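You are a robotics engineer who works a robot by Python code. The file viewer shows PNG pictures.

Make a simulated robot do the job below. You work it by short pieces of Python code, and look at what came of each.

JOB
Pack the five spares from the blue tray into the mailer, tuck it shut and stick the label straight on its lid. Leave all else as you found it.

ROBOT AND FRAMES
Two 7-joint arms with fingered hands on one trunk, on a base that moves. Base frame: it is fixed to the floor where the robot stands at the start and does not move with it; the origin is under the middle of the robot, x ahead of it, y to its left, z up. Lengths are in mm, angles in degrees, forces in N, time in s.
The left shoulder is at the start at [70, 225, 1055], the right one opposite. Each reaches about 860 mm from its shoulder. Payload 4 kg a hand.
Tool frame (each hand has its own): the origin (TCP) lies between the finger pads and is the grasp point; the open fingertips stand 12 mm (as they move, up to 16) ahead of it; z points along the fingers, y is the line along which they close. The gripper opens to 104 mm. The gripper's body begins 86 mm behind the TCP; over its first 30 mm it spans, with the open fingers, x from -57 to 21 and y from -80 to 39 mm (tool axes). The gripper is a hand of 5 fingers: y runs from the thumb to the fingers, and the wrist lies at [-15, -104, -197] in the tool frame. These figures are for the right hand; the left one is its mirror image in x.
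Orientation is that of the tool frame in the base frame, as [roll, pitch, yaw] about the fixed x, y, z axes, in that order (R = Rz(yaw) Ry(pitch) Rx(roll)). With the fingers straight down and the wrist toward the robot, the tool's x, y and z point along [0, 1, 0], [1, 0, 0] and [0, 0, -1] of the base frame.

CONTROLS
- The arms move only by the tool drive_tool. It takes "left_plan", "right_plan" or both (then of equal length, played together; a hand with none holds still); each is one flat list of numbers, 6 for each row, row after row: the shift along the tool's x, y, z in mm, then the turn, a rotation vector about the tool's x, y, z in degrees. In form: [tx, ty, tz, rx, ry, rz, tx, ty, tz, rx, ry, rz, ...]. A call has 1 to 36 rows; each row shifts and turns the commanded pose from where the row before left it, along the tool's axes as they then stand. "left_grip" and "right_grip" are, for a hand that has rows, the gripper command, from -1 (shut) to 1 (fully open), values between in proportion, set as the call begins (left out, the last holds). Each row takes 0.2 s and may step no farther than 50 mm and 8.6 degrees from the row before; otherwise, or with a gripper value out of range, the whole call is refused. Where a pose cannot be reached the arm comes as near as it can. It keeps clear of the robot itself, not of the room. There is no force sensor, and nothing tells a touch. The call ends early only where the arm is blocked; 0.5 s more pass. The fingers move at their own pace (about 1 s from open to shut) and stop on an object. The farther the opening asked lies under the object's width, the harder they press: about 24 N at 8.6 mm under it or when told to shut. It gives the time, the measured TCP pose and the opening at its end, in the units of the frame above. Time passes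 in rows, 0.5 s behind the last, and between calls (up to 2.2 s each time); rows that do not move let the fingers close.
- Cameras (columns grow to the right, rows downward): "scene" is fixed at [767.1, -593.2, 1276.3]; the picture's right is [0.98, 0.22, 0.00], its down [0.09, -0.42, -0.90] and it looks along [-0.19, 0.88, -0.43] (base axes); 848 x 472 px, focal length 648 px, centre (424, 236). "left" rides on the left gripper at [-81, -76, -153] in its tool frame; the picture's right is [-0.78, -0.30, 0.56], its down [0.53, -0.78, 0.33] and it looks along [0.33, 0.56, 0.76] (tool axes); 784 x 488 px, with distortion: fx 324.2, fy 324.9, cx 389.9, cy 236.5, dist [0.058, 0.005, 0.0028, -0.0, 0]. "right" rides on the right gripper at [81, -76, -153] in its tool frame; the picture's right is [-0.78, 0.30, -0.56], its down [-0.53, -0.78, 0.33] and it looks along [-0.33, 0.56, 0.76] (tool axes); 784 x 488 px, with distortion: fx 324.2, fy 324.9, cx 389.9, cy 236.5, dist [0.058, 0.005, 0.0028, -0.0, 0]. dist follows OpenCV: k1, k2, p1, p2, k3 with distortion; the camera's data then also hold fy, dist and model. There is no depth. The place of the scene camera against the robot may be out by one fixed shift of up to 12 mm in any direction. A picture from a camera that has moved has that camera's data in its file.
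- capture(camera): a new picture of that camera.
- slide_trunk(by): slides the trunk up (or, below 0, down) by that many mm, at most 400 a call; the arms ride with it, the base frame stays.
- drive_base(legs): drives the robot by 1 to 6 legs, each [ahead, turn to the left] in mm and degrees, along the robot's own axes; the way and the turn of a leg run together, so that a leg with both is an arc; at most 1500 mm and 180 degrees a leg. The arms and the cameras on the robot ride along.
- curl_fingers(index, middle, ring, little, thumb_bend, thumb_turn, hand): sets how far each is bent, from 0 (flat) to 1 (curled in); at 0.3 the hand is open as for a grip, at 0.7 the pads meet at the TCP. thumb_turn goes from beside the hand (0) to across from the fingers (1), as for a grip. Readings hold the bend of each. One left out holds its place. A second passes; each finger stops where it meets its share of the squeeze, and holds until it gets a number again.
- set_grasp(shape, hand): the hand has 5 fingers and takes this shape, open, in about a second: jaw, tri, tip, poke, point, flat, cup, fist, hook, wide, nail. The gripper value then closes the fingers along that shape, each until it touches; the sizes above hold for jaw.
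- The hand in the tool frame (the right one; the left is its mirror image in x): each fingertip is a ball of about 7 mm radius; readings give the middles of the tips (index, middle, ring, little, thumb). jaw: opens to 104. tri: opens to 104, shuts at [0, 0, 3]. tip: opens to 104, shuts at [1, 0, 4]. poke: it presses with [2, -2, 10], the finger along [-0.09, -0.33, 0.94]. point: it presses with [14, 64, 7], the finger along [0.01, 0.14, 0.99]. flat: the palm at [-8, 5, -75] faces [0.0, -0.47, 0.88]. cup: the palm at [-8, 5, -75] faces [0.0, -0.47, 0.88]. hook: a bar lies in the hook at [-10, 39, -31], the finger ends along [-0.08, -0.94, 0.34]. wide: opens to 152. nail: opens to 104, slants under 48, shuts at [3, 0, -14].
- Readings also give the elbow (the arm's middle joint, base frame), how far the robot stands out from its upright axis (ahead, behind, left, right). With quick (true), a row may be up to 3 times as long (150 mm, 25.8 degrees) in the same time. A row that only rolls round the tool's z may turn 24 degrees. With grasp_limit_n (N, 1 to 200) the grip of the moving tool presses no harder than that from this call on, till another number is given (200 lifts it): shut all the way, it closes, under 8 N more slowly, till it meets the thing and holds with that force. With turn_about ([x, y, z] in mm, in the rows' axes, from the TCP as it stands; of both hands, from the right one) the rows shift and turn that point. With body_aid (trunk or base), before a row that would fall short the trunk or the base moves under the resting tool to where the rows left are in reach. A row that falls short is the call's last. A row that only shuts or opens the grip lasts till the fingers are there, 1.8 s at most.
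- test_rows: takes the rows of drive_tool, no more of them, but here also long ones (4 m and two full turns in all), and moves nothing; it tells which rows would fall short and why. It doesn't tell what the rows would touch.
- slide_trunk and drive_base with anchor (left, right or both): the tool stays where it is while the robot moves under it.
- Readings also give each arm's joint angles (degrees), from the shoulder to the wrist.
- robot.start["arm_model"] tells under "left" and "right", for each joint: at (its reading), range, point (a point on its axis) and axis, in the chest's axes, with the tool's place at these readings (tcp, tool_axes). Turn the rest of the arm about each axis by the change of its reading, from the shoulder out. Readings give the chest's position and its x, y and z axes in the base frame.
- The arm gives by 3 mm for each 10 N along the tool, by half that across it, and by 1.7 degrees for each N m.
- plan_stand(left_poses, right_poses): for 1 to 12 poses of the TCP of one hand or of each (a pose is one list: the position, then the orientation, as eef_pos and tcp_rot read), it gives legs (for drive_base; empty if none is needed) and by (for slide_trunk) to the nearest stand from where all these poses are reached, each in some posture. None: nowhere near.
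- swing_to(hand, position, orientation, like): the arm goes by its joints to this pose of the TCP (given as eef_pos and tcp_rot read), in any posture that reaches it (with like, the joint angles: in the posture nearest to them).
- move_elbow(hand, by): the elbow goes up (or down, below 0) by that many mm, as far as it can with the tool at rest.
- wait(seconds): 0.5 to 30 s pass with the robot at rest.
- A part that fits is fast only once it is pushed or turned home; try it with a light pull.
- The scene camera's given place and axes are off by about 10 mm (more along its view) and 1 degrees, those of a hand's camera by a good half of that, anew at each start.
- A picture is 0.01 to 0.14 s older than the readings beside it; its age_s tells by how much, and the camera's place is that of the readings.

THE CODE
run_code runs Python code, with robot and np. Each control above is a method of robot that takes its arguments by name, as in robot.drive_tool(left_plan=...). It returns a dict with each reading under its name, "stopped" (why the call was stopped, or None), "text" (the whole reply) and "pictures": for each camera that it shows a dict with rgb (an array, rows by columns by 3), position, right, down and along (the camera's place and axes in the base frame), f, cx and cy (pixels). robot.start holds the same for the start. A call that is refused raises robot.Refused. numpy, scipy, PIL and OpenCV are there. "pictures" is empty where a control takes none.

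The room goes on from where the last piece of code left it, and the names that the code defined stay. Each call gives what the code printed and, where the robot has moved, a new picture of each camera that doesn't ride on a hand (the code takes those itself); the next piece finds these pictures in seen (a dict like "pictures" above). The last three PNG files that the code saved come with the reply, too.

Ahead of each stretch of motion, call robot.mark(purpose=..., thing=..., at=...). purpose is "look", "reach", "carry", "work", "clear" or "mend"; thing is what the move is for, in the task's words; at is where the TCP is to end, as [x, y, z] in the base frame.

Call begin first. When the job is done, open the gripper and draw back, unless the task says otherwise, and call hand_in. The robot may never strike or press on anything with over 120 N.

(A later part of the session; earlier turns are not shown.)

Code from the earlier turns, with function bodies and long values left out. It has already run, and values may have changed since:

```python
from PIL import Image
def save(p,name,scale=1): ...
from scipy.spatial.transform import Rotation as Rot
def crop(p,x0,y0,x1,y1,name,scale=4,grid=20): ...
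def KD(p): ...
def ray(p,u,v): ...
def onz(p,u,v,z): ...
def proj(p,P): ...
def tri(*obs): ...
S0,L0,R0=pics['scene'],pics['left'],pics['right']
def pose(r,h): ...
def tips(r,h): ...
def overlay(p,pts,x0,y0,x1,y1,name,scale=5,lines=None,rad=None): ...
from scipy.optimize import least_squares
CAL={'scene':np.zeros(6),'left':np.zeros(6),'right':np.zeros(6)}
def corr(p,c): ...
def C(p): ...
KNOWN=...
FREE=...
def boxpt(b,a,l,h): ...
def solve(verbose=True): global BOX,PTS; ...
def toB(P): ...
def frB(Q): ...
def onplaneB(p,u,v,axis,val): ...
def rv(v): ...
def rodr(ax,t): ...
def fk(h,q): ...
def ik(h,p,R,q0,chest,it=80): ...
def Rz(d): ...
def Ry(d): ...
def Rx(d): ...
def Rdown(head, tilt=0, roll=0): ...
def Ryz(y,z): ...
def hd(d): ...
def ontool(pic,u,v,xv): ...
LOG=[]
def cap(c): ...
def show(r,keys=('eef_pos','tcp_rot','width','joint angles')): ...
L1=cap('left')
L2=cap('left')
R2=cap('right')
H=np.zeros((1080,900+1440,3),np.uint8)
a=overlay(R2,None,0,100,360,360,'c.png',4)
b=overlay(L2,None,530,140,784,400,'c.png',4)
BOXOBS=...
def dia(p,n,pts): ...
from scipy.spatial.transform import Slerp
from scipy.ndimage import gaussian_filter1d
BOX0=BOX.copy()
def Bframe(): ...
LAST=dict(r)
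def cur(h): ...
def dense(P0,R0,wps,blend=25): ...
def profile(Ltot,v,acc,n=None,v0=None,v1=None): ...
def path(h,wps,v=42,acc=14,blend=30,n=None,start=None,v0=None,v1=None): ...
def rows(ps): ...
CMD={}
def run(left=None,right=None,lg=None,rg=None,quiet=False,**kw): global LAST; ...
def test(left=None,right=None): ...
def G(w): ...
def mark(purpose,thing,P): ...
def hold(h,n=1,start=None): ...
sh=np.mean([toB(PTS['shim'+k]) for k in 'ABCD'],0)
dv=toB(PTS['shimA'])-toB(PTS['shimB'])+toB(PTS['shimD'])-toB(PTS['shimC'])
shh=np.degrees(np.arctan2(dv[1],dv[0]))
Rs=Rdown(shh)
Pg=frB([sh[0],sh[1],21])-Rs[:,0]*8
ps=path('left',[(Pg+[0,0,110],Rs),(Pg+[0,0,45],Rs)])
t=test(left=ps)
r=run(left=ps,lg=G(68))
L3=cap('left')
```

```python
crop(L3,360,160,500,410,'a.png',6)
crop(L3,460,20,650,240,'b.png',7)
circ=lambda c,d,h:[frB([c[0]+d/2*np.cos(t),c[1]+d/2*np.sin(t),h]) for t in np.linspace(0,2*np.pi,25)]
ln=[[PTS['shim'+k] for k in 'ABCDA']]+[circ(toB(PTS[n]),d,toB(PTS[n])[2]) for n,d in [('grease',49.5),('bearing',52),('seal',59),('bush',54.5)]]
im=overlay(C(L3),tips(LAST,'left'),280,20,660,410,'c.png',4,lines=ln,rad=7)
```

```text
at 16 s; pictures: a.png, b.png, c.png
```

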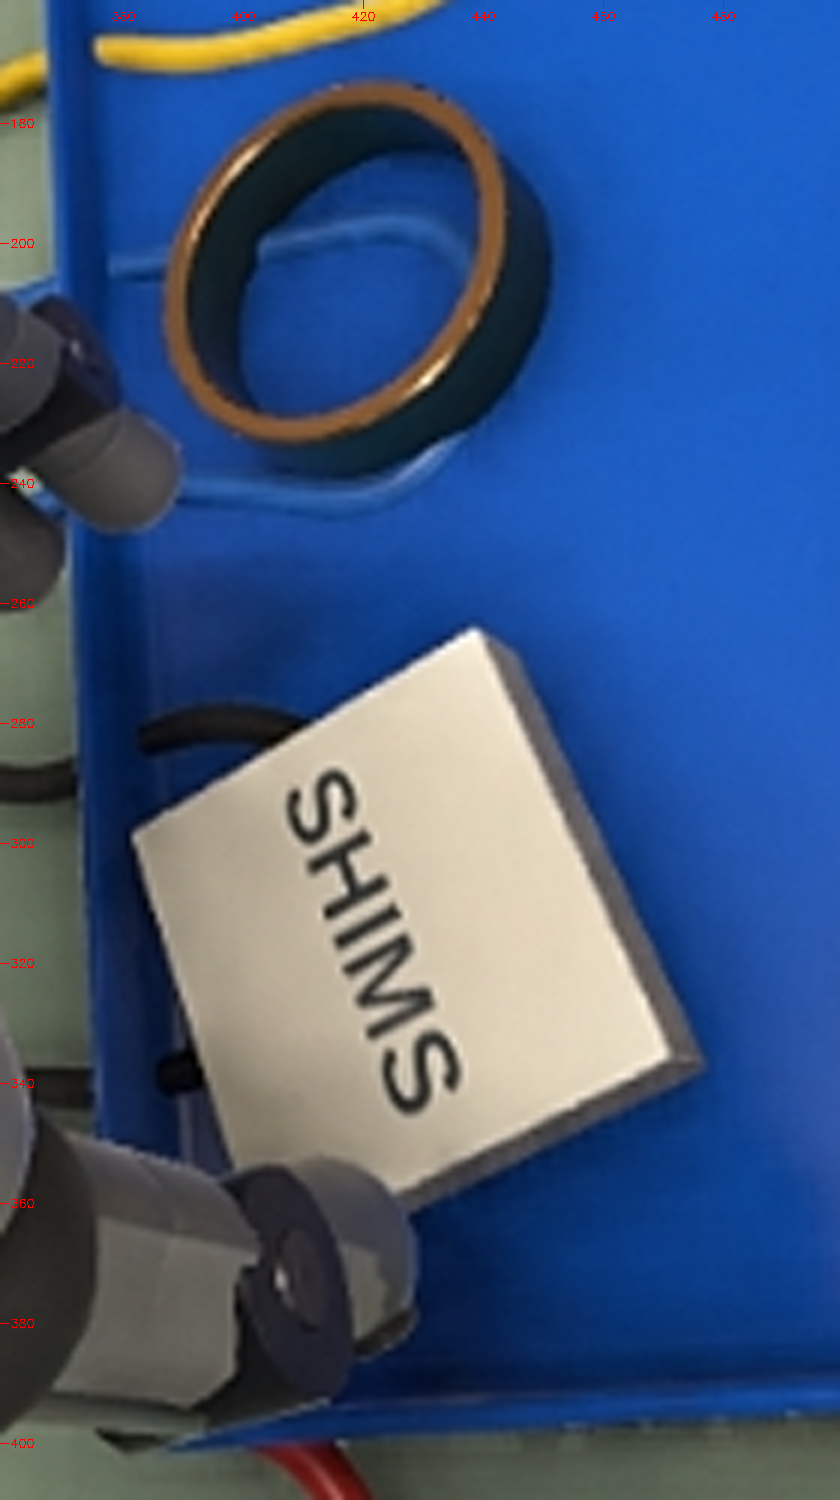

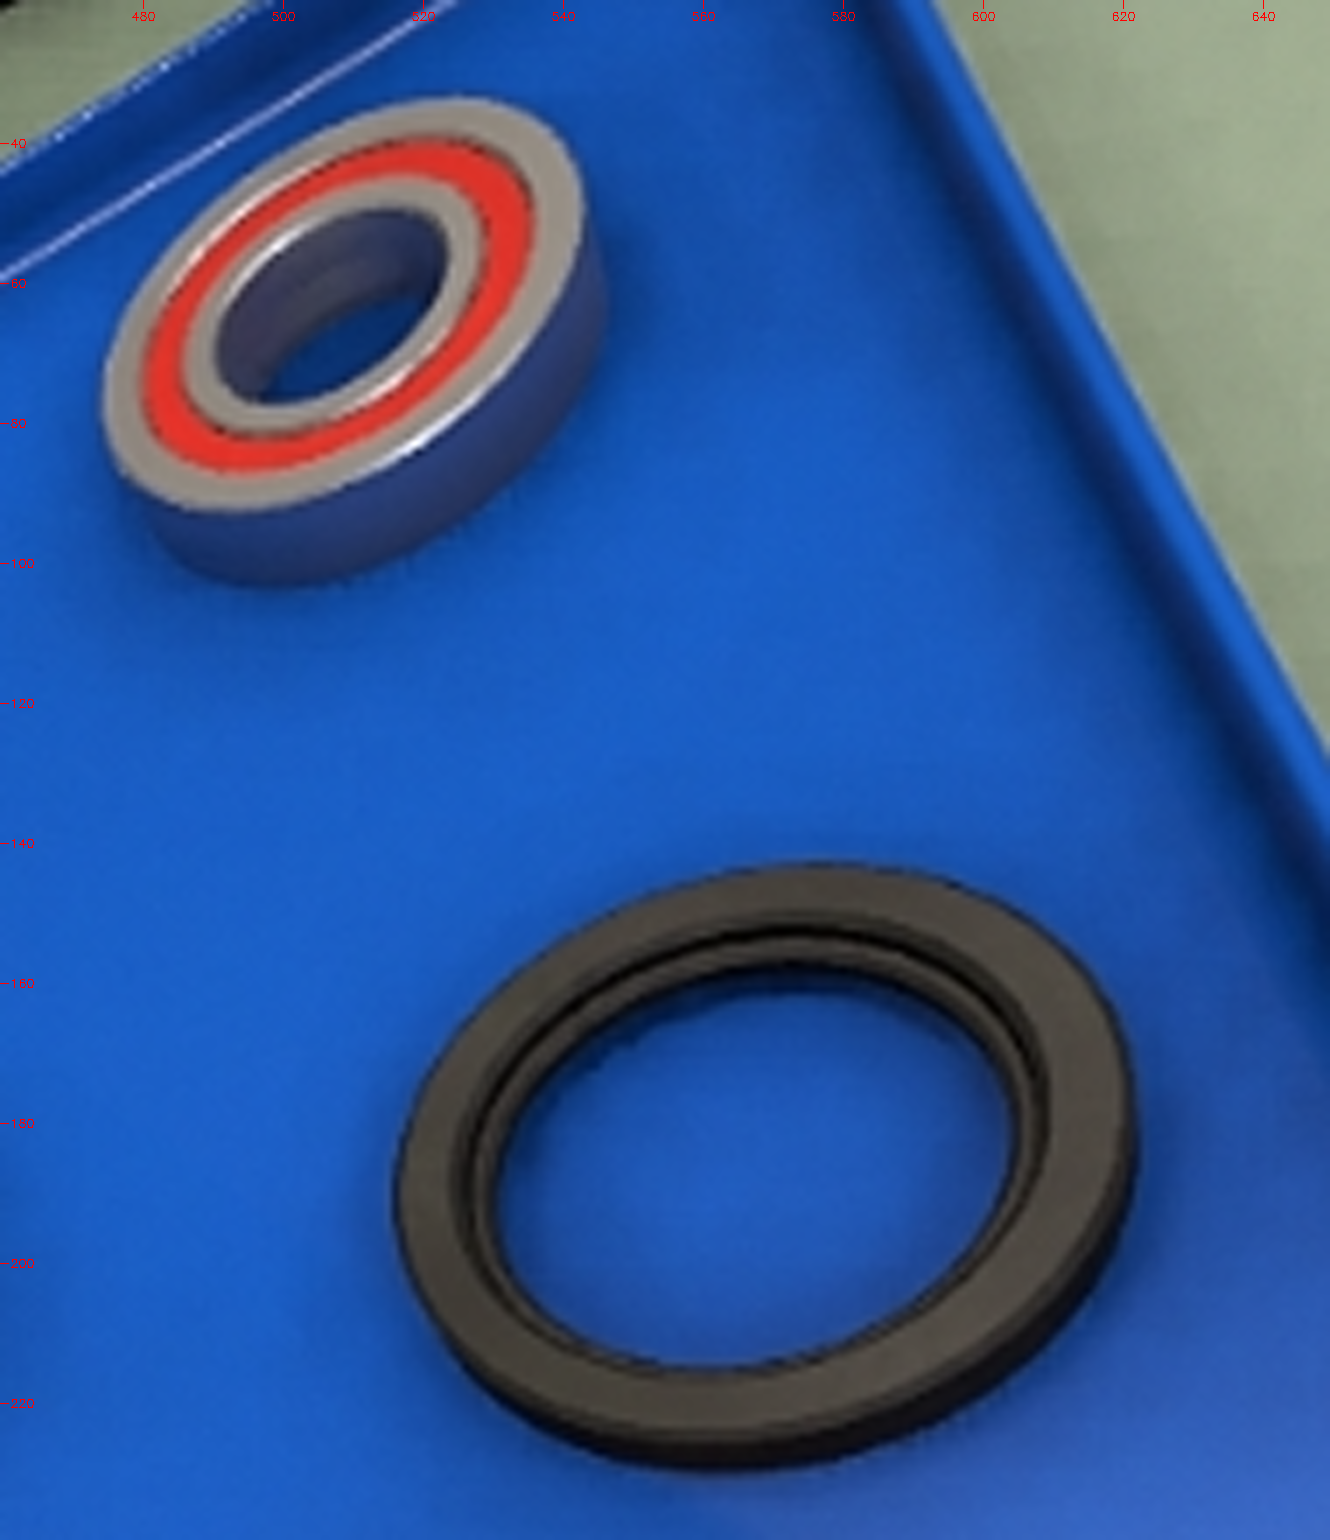

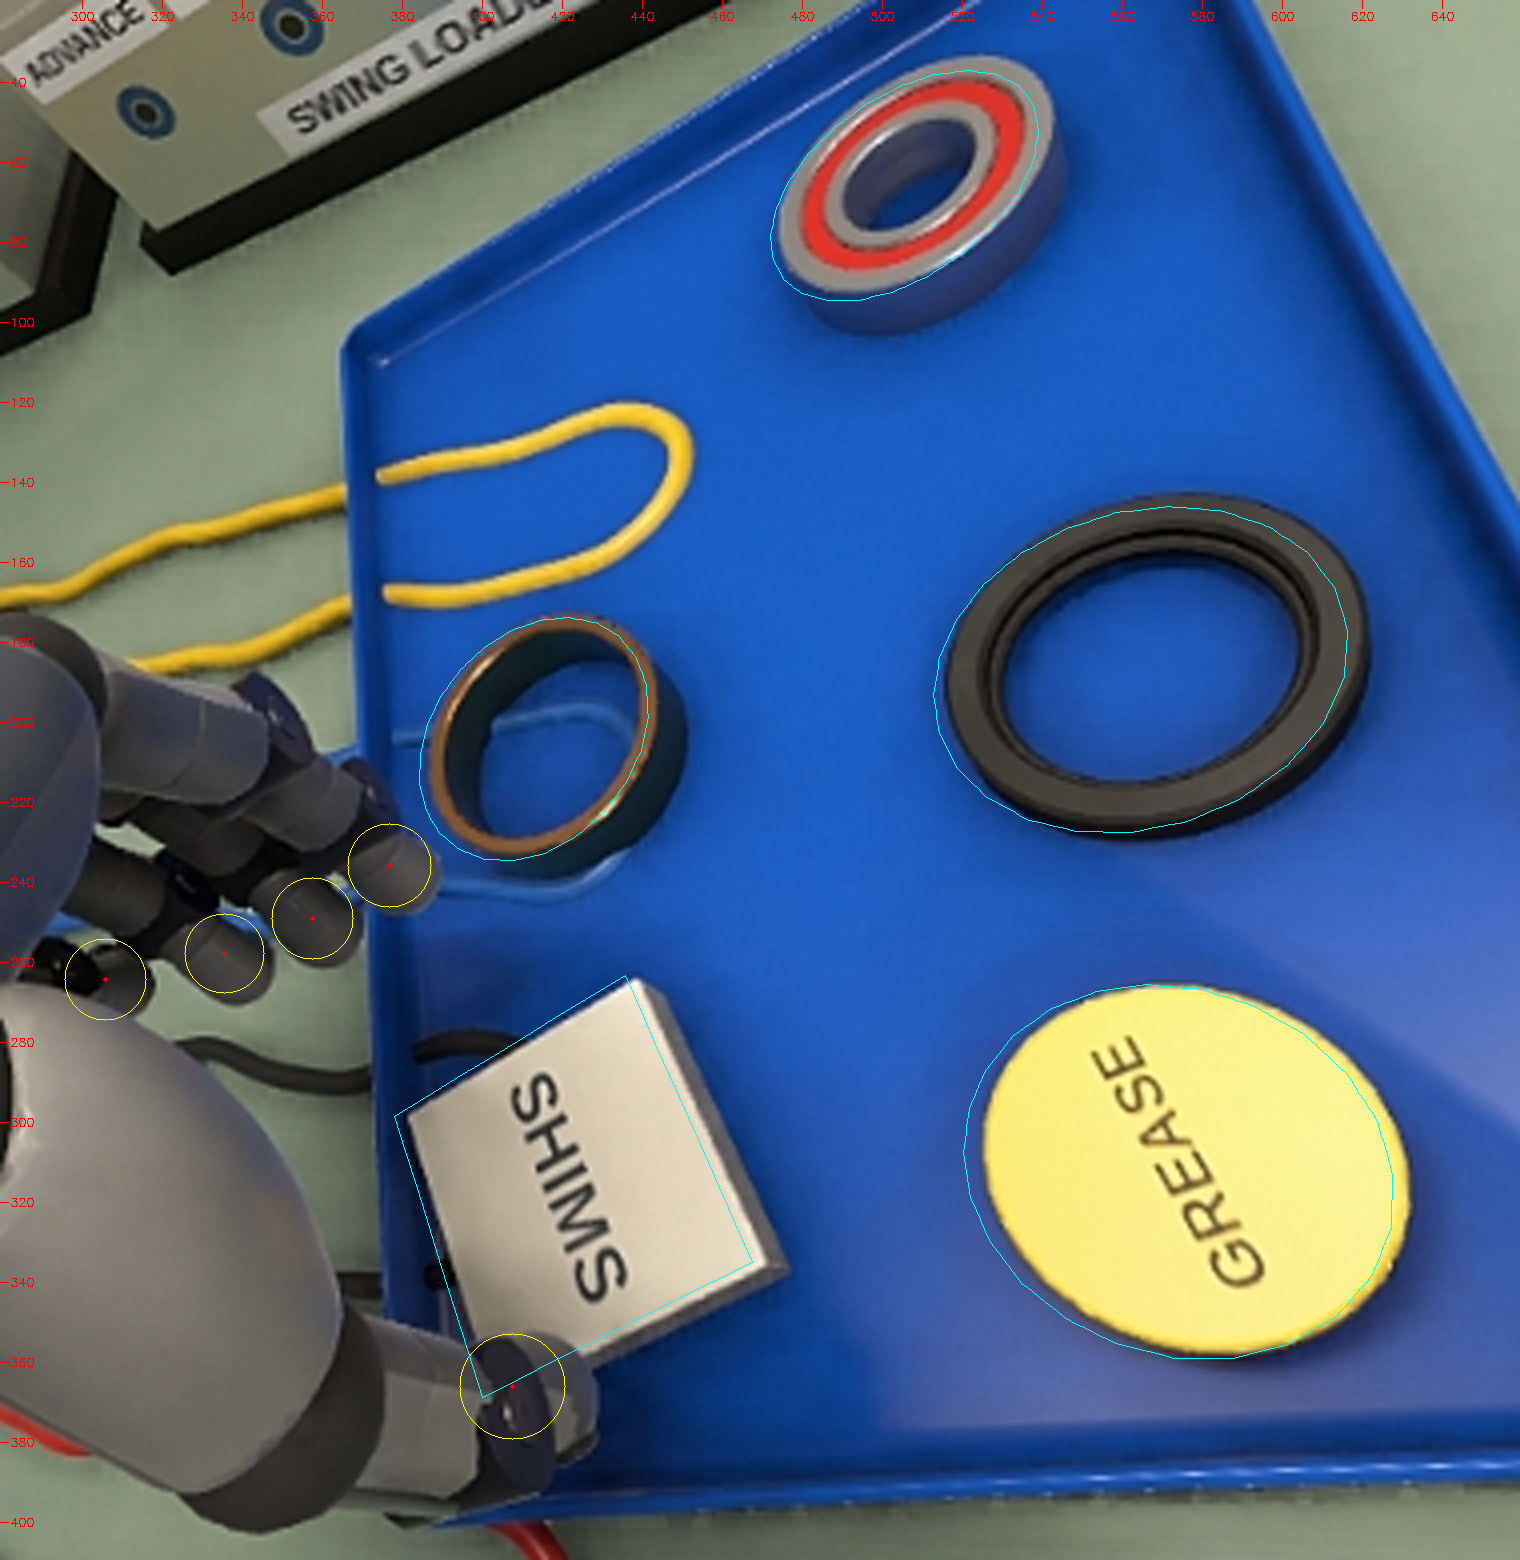

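```python
def circfit(p,pts,h):
    Q=np.array([onplaneB(p,u,v,2,h)[:2] for u,v in pts]);A=np.c_[2*Q,np.ones(len(Q))];s=np.linalg.lstsq(A,(Q**2).sum(1),rcond=None)[0]
    return np.array([s[0],s[1],h]),2*np.sqrt(s[2]+s[0]**2+s[1]**2)
BD={'bush':{id(L3):[(386.8,212),(395,186.5),(422,173),(443.7,194),(430,225.5),(406,233)],id(L2):[(434.7,323),(467.5,323),(451,305.3),(451,341.2)]},
'bearing':{id(L3):[(474,76),(490,50),(524,33.3),(543,49),(527,78),(495,92.5)],id(L2):[(445.7,244),(475.5,241.5),(461,228.2),(459.5,257.8)]},
'seal':{id(L3):[(516,190),(530,160.5),(576,142.8),(620.3,177),(600,212),(560,224.5)],id(L2):[(494,290),(536,293),(514,271.8),(516,312)]},
'grease':{id(L3):[(525,306),(571,265.5),(632,318),(585,358)],id(L2):[(526.2,342),(569.2,349),(545,325),(551,365.8)]}}
for n in BD:
    FREE[n]=[o for o in FREE[n] if o[0] is not L2]
    for p in (L2,L3):
        c,d=circfit(p,BD[n][id(p)],toB(PTS[n])[2]);uv=proj(C(p),frB(c))[0];FREE[n].append((p,*uv));print(n,c,round(d,1))
FREE['shimA'].append((L3,439,263.7));FREE['shimB'].append((L3,471.3,335.3));FREE['shimD'].append((L3,381.2,298.7))
t3=tips(L3['r'],'left')
KNOWN+=[(L3,t3[0],379,238,1),(L3,t3[1],360,251,1),(L3,t3[2],338,260,1),(L3,t3[4],415.5,367,2)]
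def solve(verbose=True):
    global BOX,PTS
    names=list(FREE)
    allp={}
    for o in KNOWN+BOXOBS: allp[id(o[0])]=o[0]
    for n in names:
        for o in FREE[n]: allp[id(o[0])]=o[0]
    hp=[k for k,p in allp.items() if p['cam']!='scene']
    x0=np.concatenate([CAL['scene'],CAL['left'],CAL['right'],BOX]+[tri(*[(C(p),u,v) for p,u,v in FREE[n]])[0] for n in names]+[np.zeros(6*len(hp))])
    k0=25+3*len(names)
    def res(x):
        cal={'scene':x[:6],'left':x[6:12],'right':x[12:18]};b=x[18:25];r=[]
        c0={k:corr(p,cal[p['cam']]) for k,p in allp.items()};c1=dict(c0)
        for j,k in enumerate(hp):
            e=x[k0+6*j:k0+6*j+6];c1[k]=corr(allp[k],cal[allp[k]['cam']]+e);r+=list(e[:3]/np.radians(0.12))+list(e[3:]/0.7)
        r+=list(x[:3]/np.radians(0.8))+list(x[3:6]/10)
        for o in (6,12): r+=list(x[o:o+3]/np.radians(0.5))+list(x[o+3:o+6]/4)
        for p,P,u,v,s in KNOWN: r+=list((proj(c0[id(p)],P)[0]-[u,v])/s)
        for p,k,u,v in BOXOBS: r+=list((proj(c1[id(p)],boxpt(b,*k))[0]-[u,v])/0.7)
        for i,n in enumerate(names):
            for p,u,v in FREE[n]: r+=list((proj(c1[id(p)],x[25+3*i:28+3*i])[0]-[u,v])/0.6)
        return np.array(r)
    s=least_squares(res,x0,x_scale='jac',loss='soft_l1',f_scale=1.5,max_nfev=15)
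    x=s.x
    CAL['scene'],CAL['left'],CAL['right']=x[:6].copy(),x[6:12].copy(),x[12:18].copy();BOX=x[18:25].copy()
    PTS={n:x[25+3*i:28+3*i] for i,n in enumerate(names)}
    sd=np.sqrt(np.diag(np.linalg.inv(s.jac.T@s.jac)))
    print({k:(np.round(np.degrees(v[:3]),2).tolist(),v[3:].round(1).tolist()) for k,v in CAL.items()})
    print('box',toB(BOX[:3]),np.degrees(BOX[3]-BOX0[3]),BOX[4:],'sd',sd[18:21],'rms',np.sqrt(np.mean(s.fun**2)))
    if verbose:
        for i,n in enumerate(names): print(n,toB(PTS[n]),sd[25+3*i:28+3*i])
solve()
for n,pts in [('bush',[(451.5,204),(417,239.3)]),('bearing',[(546.3,62),(499,103.3)]),('seal',[(564,229.7),(610,210.5)])]:
    c,d=circfit(L3,BD[n][id(L3)],toB(PTS[n])[2])
    print(n,c,d,[[round(2*np.linalg.norm((onplaneB(L3,u,v,2,h)-c)[:2]),1) for u,v in pts] for h in (-3,0,3,6)])
print('shim bottom',[onplaneB(L3,477.2,337,2,h) for h in (0,3,6)])
print('rim',[onplaneB(L3,u,v,2,12) for u,v in [(440,389),(600,386),(375,300),(377,340)]])
```

```text
bush [ 93.9 338.2  16.8] 54.4
bush [ 93.7 335.4  16.8] 54.5
bearing [206.5 267.4  12.5] 53.2
bearing [207.1 264.4  12.5] 52.8
seal [ 95.5 231.9   4.4] 59.2
seal [ 96.4 229.    4.4] 59.0
grease [ 12.9 229.1  17.3] 49.3
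grease [ 12.3 226.2  17.3] 48.5
Traceback (most recent call last):
  File "code15", line 13, in <module>
    t3=tips(L3['r'],'left')
  File "code4", line 5, in tips
    p,R=pose(r,h); return p+np.array(r[h+'_fingertips'])@R.T
        ~~~~^^^^^
  File "code4", line 3, in pose
    return np.array(r[h+'_eef_pos'],float),Rot.from_euler('xyz',r[h+'_tcp_rot'],degrees=True).as_matrix()
                    ~^^^^^^^^^^^^^^
KeyError: 'left_eef_pos'
at 16 s; pictures: none, as the robot has not moved
```

```python
def cap(c):
    r=robot.capture(camera=c);p=r['pictures'][c];p['cam']=c;p['r']={k:v for k,v in LAST.items() if k not in('pictures','text')};LOG.append(p);return p
t3=tips(LAST,'left')
KNOWN+=[(L3,t3[0],379,238,1),(L3,t3[1],360,251,1),(L3,t3[2],338,260,1),(L3,t3[4],415.5,367,2)]
def solve(verbose=True):
    global BOX,PTS
    names=list(FREE)
    allp={}
    for o in KNOWN+BOXOBS: allp[id(o[0])]=o[0]
    for n in names:
        for o in FREE[n]: allp[id(o[0])]=o[0]
    hp=[k for k,p in allp.items() if p['cam']!='scene']
    x0=np.concatenate([CAL['scene'],CAL['left'],CAL['right'],BOX]+[tri(*[(C(p),u,v) for p,u,v in FREE[n]])[0] for n in names]+[np.zeros(6*len(hp))])
    k0=25+3*len(names)
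    def pj(p,P):
        d=P-p['position'];z=d@p['along'];x=d@p['right']/z;y=d@p['down']/z
        if 'dist' in p:
            k1,k2,p1,p2,k3=p['dist'];r2=x*x+y*y;g=1+k1*r2+k2*r2*r2
            x,y=x*g+2*p1*x*y+p2*(r2+2*x*x),y*g+p1*(r2+2*y*y)+2*p2*x*y
        return np.array([p['cx']+p['f']*x,p['cy']+p.get('fy',p['f'])*y])
    def res(x):
        cal={'scene':x[:6],'left':x[6:12],'right':x[12:18]};b=x[18:25];r=[]
        c0={k:corr(p,cal[p['cam']]) for k,p in allp.items()};c1=dict(c0)
        for j,k in enumerate(hp):
            e=x[k0+6*j:k0+6*j+6];c1[k]=corr(allp[k],cal[allp[k]['cam']]+e);r+=list(e[:3]/np.radians(0.12))+list(e[3:]/0.7)
        r+=list(x[:3]/np.radians(0.8))+list(x[3:6]/10)
        for o in (6,12): r+=list(x[o:o+3]/np.radians(0.5))+list(x[o+3:o+6]/4)
        for p,P,u,v,s in KNOWN: r+=list((pj(c0[id(p)],P)-[u,v])/s)
        for p,k,u,v in BOXOBS: r+=list((pj(c1[id(p)],boxpt(b,*k))-[u,v])/0.7)
        for i,n in enumerate(names):
            for p,u,v in FREE[n]: r+=list((pj(c1[id(p)],x[25+3*i:28+3*i])-[u,v])/0.6)
        return np.array(r)
    s=least_squares(res,x0,x_scale='jac',loss='soft_l1',f_scale=1.5,max_nfev=20)
    x=s.x
    CAL['scene'],CAL['left'],CAL['right']=x[:6].copy(),x[6:12].copy(),x[12:18].copy();BOX=x[18:25].copy()
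    PTS={n:x[25+3*i:28+3*i] for i,n in enumerate(names)}
    sd=np.sqrt(np.diag(np.linalg.inv(s.jac.T@s.jac)))
    print({k:(np.round(np.degrees(v[:3]),2).tolist(),v[3:].round(1).tolist()) for k,v in CAL.items()})
    print('box',toB(BOX[:3]),np.degrees(BOX[3]-BOX0[3]),BOX[4:],'sd',sd[18:21],'rms',np.sqrt(np.mean(s.fun**2)))
    if verbose:
        for i,n in enumerate(names): print(n,toB(PTS[n]),sd[25+3*i:28+3*i])
solve()
for n,pts in [('bush',[(451.5,204),(417,239.3)]),('bearing',[(546.3,62),(499,103.3)]),('seal',[(564,229.7),(610,210.5)])]:
    c,d=circfit(L3,BD[n][id(L3)],toB(PTS[n])[2])
    print(n,c,d,[[round(2*np.linalg.norm((onplaneB(L3,u,v,2,h)-c)[:2]),1) for u,v in pts] for h in (-3,0,3,6)])
print('shim bottom',[onplaneB(L3,477.2,337,2,h) for h in (0,3,6)])
print('rim',[onplaneB(L3,u,v,2,12) for u,v in [(440,389),(600,386),(375,300),(377,340)]])
```

```text
{'scene': ([-0.6, -0.69, -0.22], [-2.3, 4.1, 14.0]), 'left': ([-0.02, 0.08, -0.32], [-0.2, 0.2, -4.5]), 'right': ([0.38, -0.28, 0.21], [-5.8, -3.5, -2.5])}
box [ 0.4 -0.4  0.4] -0.10837898329333394 [145.2 218.9  78.9] sd [0.7 0.6 1. ] rms 0.6447707080384361
wingLtip [ 72.8 165.9 187.1] [0.8 0.8 1. ]
shimA [ 42.9 310.8  14.6] [0.8 1.1 1.4]
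shimB [ -5.1 284.9  14.7] [0.7 0.9 1.3]
hingeL [70.9 98.4 82.1] [1.  0.9 1.3]
wingRtip [  72.7 -167.   187.3] [1.  0.9 1.1]
wingR2 [  72.3 -167.6  140.2] [1.1 0.9 1.2]
wingL2 [ 69.7 166.1 143. ] [1.1 0.8 1.3]
shimC [-31.1 332.8  14.5] [0.8 1.2 1.6]
shimD [ 16.5 358.8  14.9] [0.8 1.3 1.6]
creaseL [ 72.3  97.9 218.6] [0.8 0.7 1. ]
floorBR [  70.4 -101.1    2.4] [1.9 1.  2.6]
floorBL [ 69.9 100.8   2.7] [0.9 1.3 1.5]
notchL [-71.   11.3  78.4] [0.9 0.7 1.3]
grease [ 13.3 227.8  17.5] [0.8 0.8 1.9]
creaseR [ 71.6 -99.3 219.8] [0.9 1.  1.1]
bearing [205.5 264.1  15.4] [2.1 1.8 2.8]
seal [ 94.9 229.5   9.1] [1.9 1.4 4.3]
bush [ 94.4 335.6  18.1] [0.9 1.4 1.6]
labFL [295.1 -58.1  73.4] [1.3 1.2 1.4]
labFR [ 294.2 -135.6   73.3] [1.5 1.8 1.8]
labBL [413.6 -59.2  72.3] [3.7 1.4 2.8]
labBR [ 413.6 -136.4   72.5] [4.8 1.5 3.3]
dispFL0 [330.2 -37.7  -1. ] [1.4 1.4 1.7]
dispFR0 [ 329.5 -156.2   -1.1] [3.6 1.4 3.5]
barL [320.9 -47.6  70.5] [2.8 1.2 2.6]
bush [ 94.1 335.8  18.1] 54.07166313331091 [[np.float64(48.0), np.float64(49.8)], [np.float64(50.4), np.float64(51.4)], [np.float64(52.9), np.float64(53.3)], [np.float64(55.7), np.float64(55.4)]]
bearing [205.  264.3  15.4] 52.18627187576479 [[np.float64(51.6), np.float64(44.4)], [np.float64(51.5), np.float64(48.5)], [np.float64(52.1), np.float64(53.0)], [np.float64(53.4), np.float64(57.6)]]
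seal [ 94.6 229.8   9.1] 57.835815699006226 [[np.float64(55.6), np.float64(56.9)], [np.float64(57.9), np.float64(58.6)], [np.float64(60.2), np.float64(60.3)], [np.float64(62.5), np.float64(62.1)]]
shim bottom [array([ -5.1, 286.7,   0. ]), array([ -5.3, 285.6,   3. ]), array([ -5.5, 284.5,   6. ])]
rim [array([-39.2, 305.9,  12. ]), array([-23.1, 220.3,  12. ]), array([ 15.4, 366.8,  12. ]), array([-14.4, 359.9,  12. ])]
at 16 s; pictures: none, as the robot has not moved
```

```python
sh=np.mean([toB(PTS['shim'+k]) for k in 'ABCD'],0);Rs=Rdown(28.7)
Pg=frB([sh[0],sh[1],15.7])-Rs[:,0]*7+Rs[:,1]*0.8
mark('reach','shims box (spare)',Pg)
r=run(left=path('left',[(Pg,Rs)],v=20,acc=10),lg=G(64))
r=run(left=hold('left'),lg=G(47),grasp_limit_n=15);print(r['left_fingertips'])
L4=cap('left');crop(L4,280,180,560,440,'a.png',4)
```

```text
left rows 5 t 17.1 B [ 10.3 314.8  15.6] err [ 0.4 -1.2 -0.1] rot err [ 0.1 -0.  -0.1] w 65.2 q [ 41.  51. -64. 114.  21. -86.  87.] stopped None
left rows 1 t 18.6 B [ 10.1 314.7  15.3] err [-0.2 -0.1 -0.3] rot err [ 0.  -0.1  0. ] w 49.2 q [ 41.  51. -64. 114.  21. -86.  87.] stopped None
[[-6.2, 31.0, 4.2], [10.4, 31.1, 3.8], [27.9, 30.2, -0.1], [42.3, 29.1, -12.8], [-1.3, -33.7, 2.5]]
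at 19 s; pictures: scene, a.png
```

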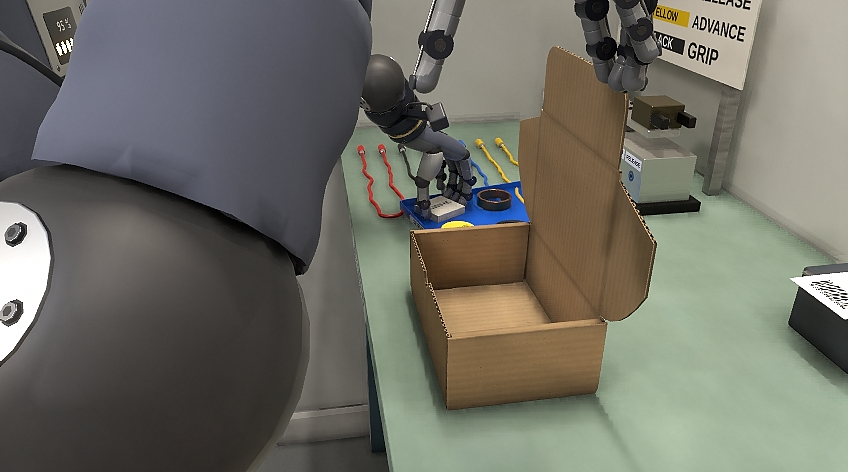

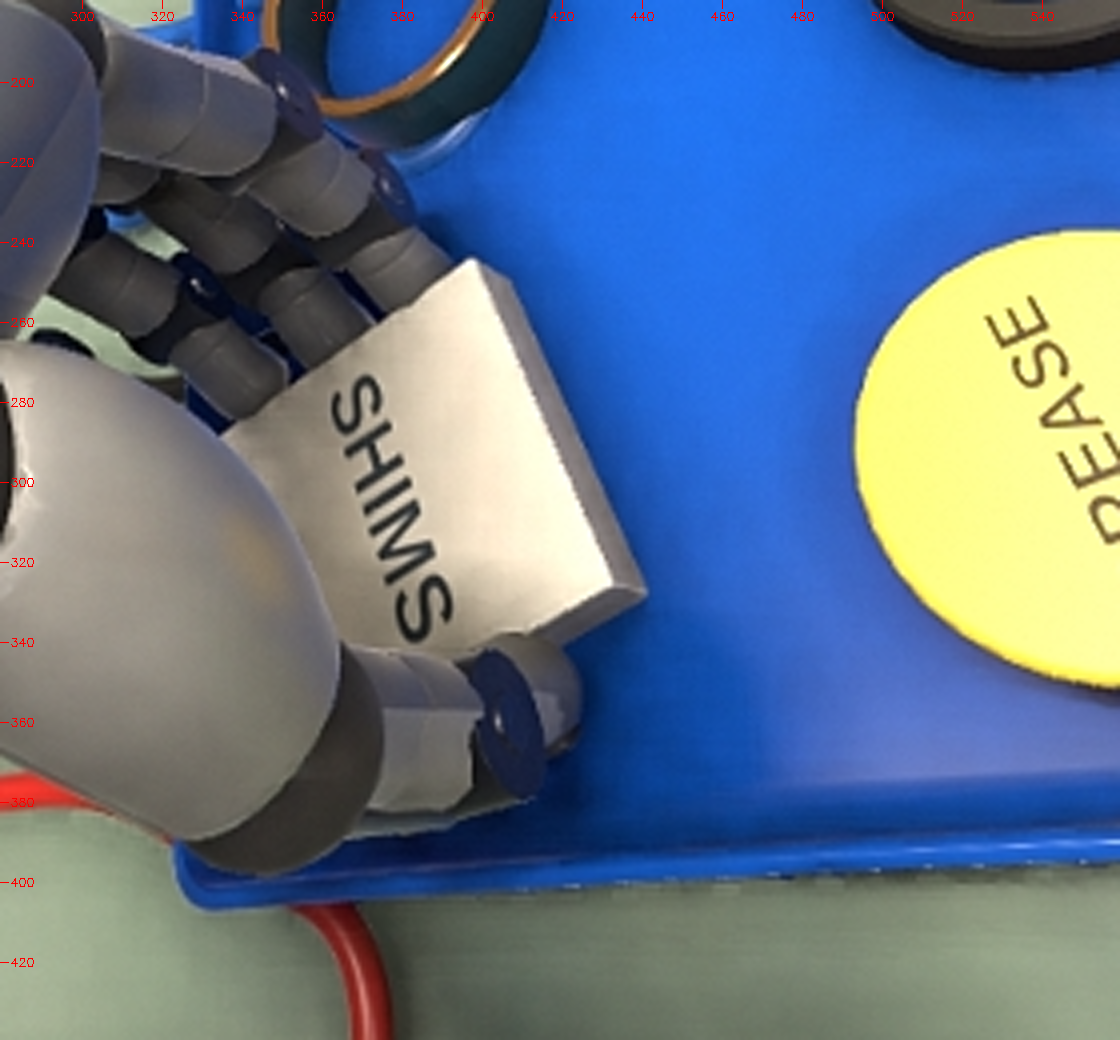

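```python
p0,R0_=cur('left');b0=toB(p0)
Pp=frB([-8,-7,15.3]);Rp=Rdown(0)
ps=path('left',[(frB([b0[0]-3,b0[1]-3,70]),Rdown(25)),(frB([-10,220,122]),Rdown(10)),(frB([-10,-7,128]),Rp),(Pp,Rp)],v=42,acc=12,blend=34)
print(np.array([toB(p) for p,R in ps]).T);print(test(left=ps)['text'])
mark('carry','shims box (spare) into the mailer',Pp)
r=run(left=ps)
L5=cap('left');save(L5,'a.png',2);R5=cap('right');crop(R5,0,60,360,380,'b.png',3)
```

```text
[[ 10.1   9.7   8.6   6.1   0.3  -6.   -9.7 -10.  -10.  -10.  -10.  -10.   -9.5  -8.8  -8.4  -8.1  -8. ]
 [314.7 314.3 312.9 304.8 275.  240.9 204.5 165.  125.3  85.6  45.9   8.3  -6.6  -7.   -7.   -7.   -7. ]
 [ 15.3  23.2  42.2  68.7  90.8 109.9 121.6 123.5 124.5 125.6 126.6 125.5 101.1  62.9  35.7  19.8  15.3]]
every row is in reach
left fingertips at the last pose, as now bent (base frame): [[726.0, -1.0, 871.0], [720.0, 15.0, 871.0], [713.0, 30.0, 876.0], [704.0, 43.0, 888.0], [665.0, -22.0, 872.0]]
left rows 16 t 22.2 B [-7.4 -6.7 13.9] err [ 0.6  0.3 -1.4] rot err [0.1 0.1 0.2] w 49.2 q [ 52.   9. -81.  96.  16. -90.  81.] stopped None
at 22 s; pictures: scene, a.png, b.png
```

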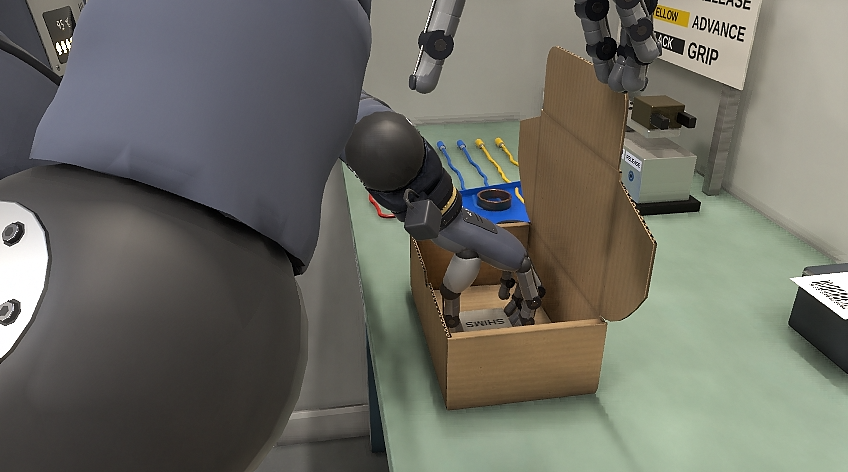

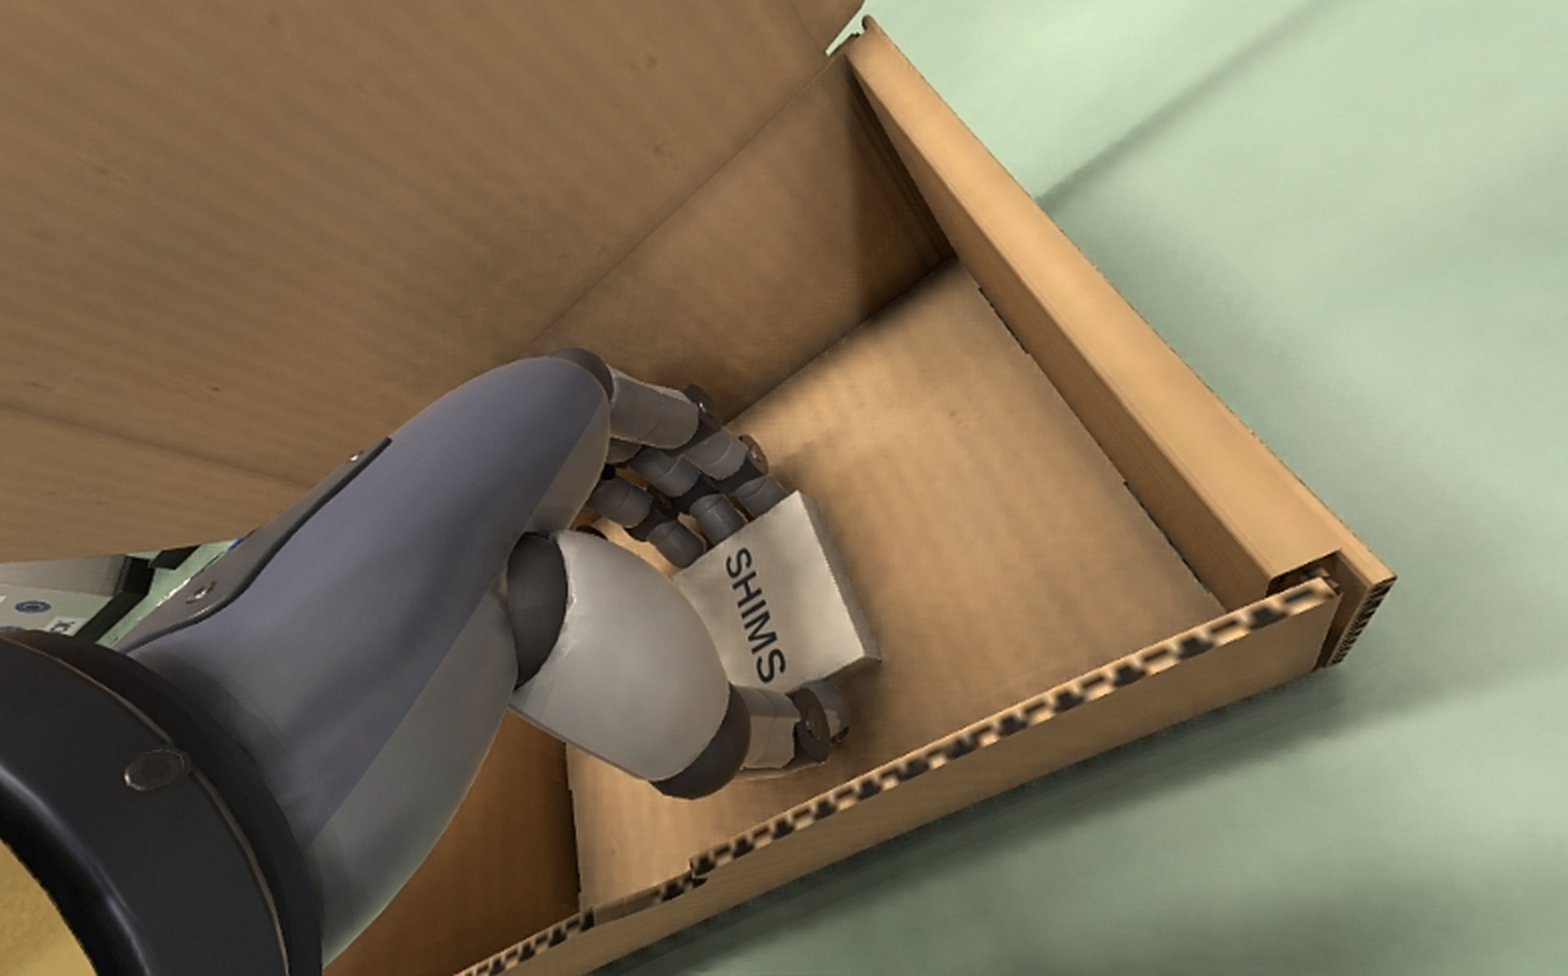

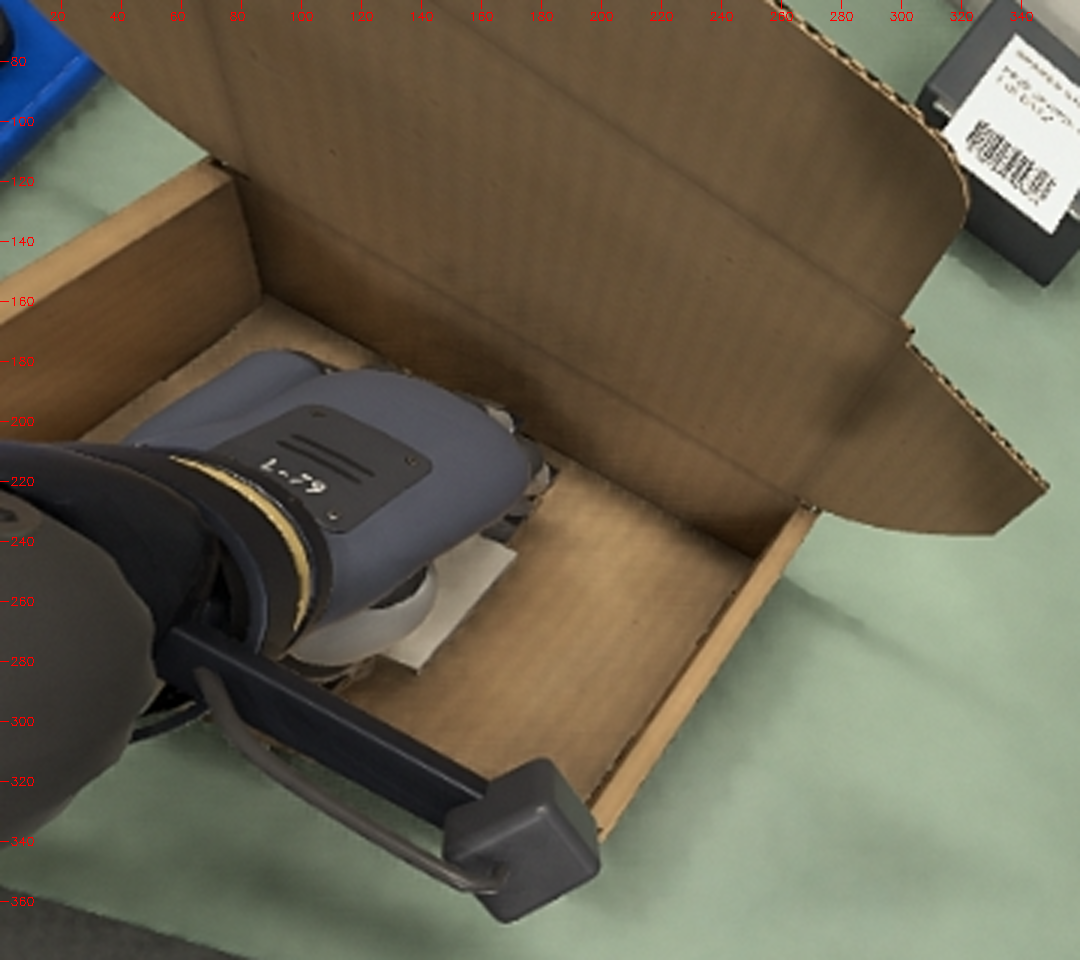

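```python
def gpose(c,head,h,dx=1.5):
    R=Rdown(head);return frB([c[0],c[1],h])-R[:,0]*dx+R[:,1]*0.5,R
def out_to(Pg,Rg,top=112,stop=0):
    p0,R0_=cur('left');b0=toB(p0);g=toB(Pg)
    Rm=Slerp([0,1],Rot.from_matrix([R0_,Rg]))(0.7).as_matrix()
    w=[(frB([b0[0],b0[1],top+8]),R0_),(frB([min(g[0],5),min(205,g[1]-10),top]),Rm),(frB([g[0],g[1],72]),Rg),(Pg+[0,0,stop],Rg)]
    return path('left',w,v=44,acc=12,blend=32)
mark('clear','shims box (spare)',cur('left')[0])
r=run(left=hold('left'),lg=G(67))
Pg,Rg=gpose([94.3,335.7],-10,16.5)
ps=out_to(Pg,Rg);print(np.array([toB(p) for p,R in ps]).T);print(test(left=ps)['text'])
mark('reach','bush (spare)',Pg)
r=run(left=ps)
L6=cap('left');overlay(C(L6),tips(LAST,'left'),280,120,620,440,'a.png',3,lines=[circ([94.3,335.7],54,18.1)],rad=7);R6=cap('right');crop(R6,0,60,360,380,'b.png',3)
```

```text
left rows 1 t 23.5 B [-7.6 -6.9 14.2] err [-0.2 -0.2  0.3] rot err [ 0.  -0.1  0. ] w 67.2 q [ 52.   9. -81.  96.  16. -90.  81.] stopped None
[[ -7.6  -7.6  -7.6  -7.6  -7.3  -5.3  -2.7  -0.1   2.4   8.   28.5  52.2  75.9  92.5  94.5  94.5  94.5]
 [ -6.9  -6.9  -6.9  -6.9  -1.9  33.   75.9 118.7 161.6 203.3 238.9 273.1 307.3 331.2 334.1 334.1 334.1]
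 [ 14.2  22.4  42.3  74.  111.8 118.5 116.9 115.3 113.6 110.7 101.5  90.9  80.2  62.9  37.5  21.2  16.5]]
every row is in reach
left fingertips at the last pose, as now bent (base frame): [[695.0, 350.0, 875.0], [691.0, 366.0, 875.0], [687.0, 382.0, 878.0], [685.0, 397.0, 891.0], [613.0, 336.0, 876.0]]
left rows 16 t 27.1 B [ 92.8 335.3  17.4] err [-1.7  1.1  0.9] rot err [-0.2  0.1 -0.4] w 67.4 q [ 49.  54. -65.  95.  45. -51.  37.] stopped None
at 27 s; pictures: scene, a.png, b.png
```

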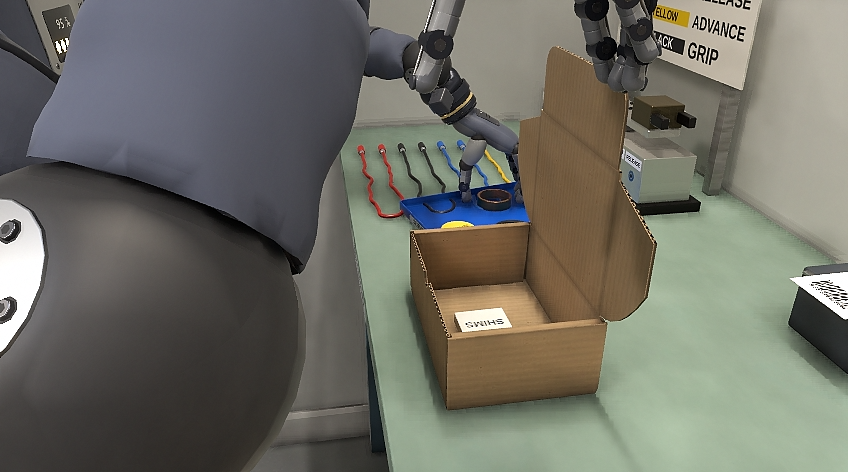

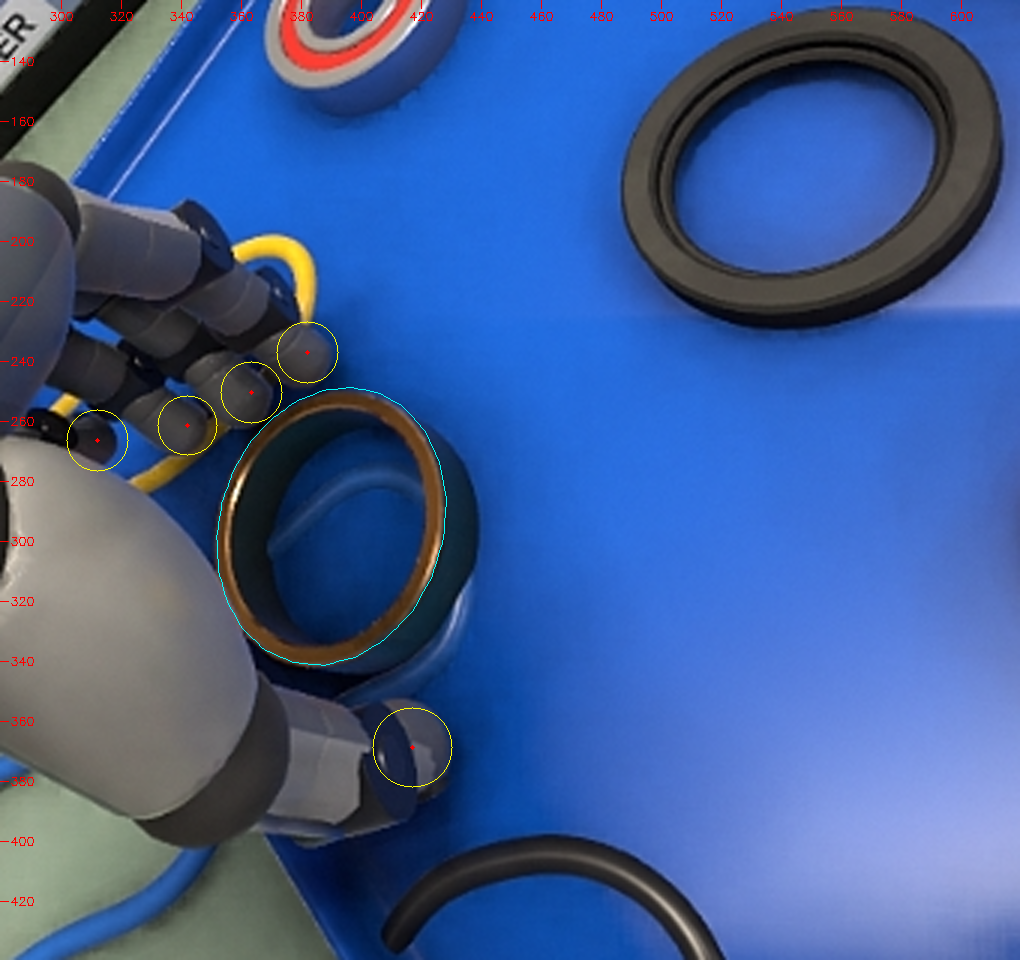

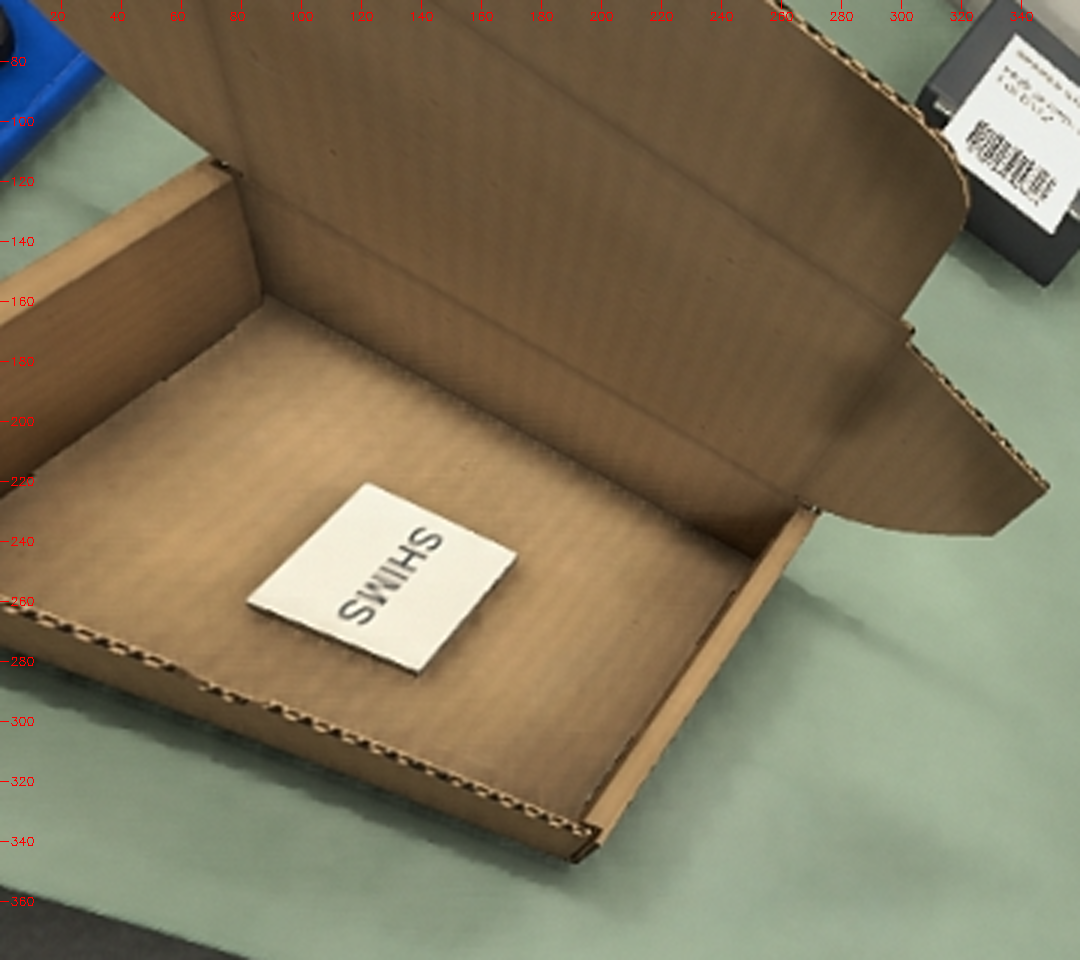

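```python
sq=np.array([onplaneB(R6,u,v,2,14) for u,v in [(121.5,220),(172,244.5),(138.5,283),(81.5,260)]]);print(sq,sq.mean(0))
def into(Pp,Rp,top=122):
    p0,R0_=cur('left');b0=toB(p0);g=toB(Pp)
    Rm=Slerp([0,1],Rot.from_matrix([R0_,Rp]))(0.6).as_matrix()
    w=[(frB([b0[0],b0[1],66]),R0_),(frB([min(b0[0],0),min(205,b0[1]-10),top-4]),Rm),(frB([g[0]-1,g[1],top+6]),Rp),(Pp,Rp)]
    return path('left',w,v=42,acc=12,blend=32)
mark('reach','bush (spare)',cur('left')[0])
r=run(left=hold('left'),lg=G(44));print(r['left_fingertips'])
if 45.3<r['left_width']<56:
    Pp,Rp=gpose([-6,59],-22,16.6)
    ps=into(Pp,Rp);print(np.array([toB(p) for p,R in ps]).T);t=test(left=ps);print(t['text'])
    mark('carry','bush (spare) into the mailer',Pp)
    r=run(left=ps)
L7=cap('left');save(L7,'a.png',1.5);R7=cap('right');crop(R7,0,60,360,380,'b.png',3)
```

```text
[[ 18.2  29.5  14. ]
 [ 18.4 -25.5  14. ]
 [-35.5 -25.7  14. ]
 [-36.5  27.9  14. ]] [-8.8  1.6 14. ]
left rows 1 t 28.6 B [ 92.8 335.2  17.7] err [-0.  -0.1  0.3] rot err [ 0.   0.  -0.1] w 45.3 q [ 49.  54. -65.  95.  45. -51.  37.] stopped None
[[-5.6, 32.4, 3.9], [10.9, 29.5, 3.7], [27.1, 24.8, 1.7], [43.5, 26.7, -12.6], [-0.4, -30.1, 3.0]]
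at 29 s; pictures: scene, a.png, b.png
```

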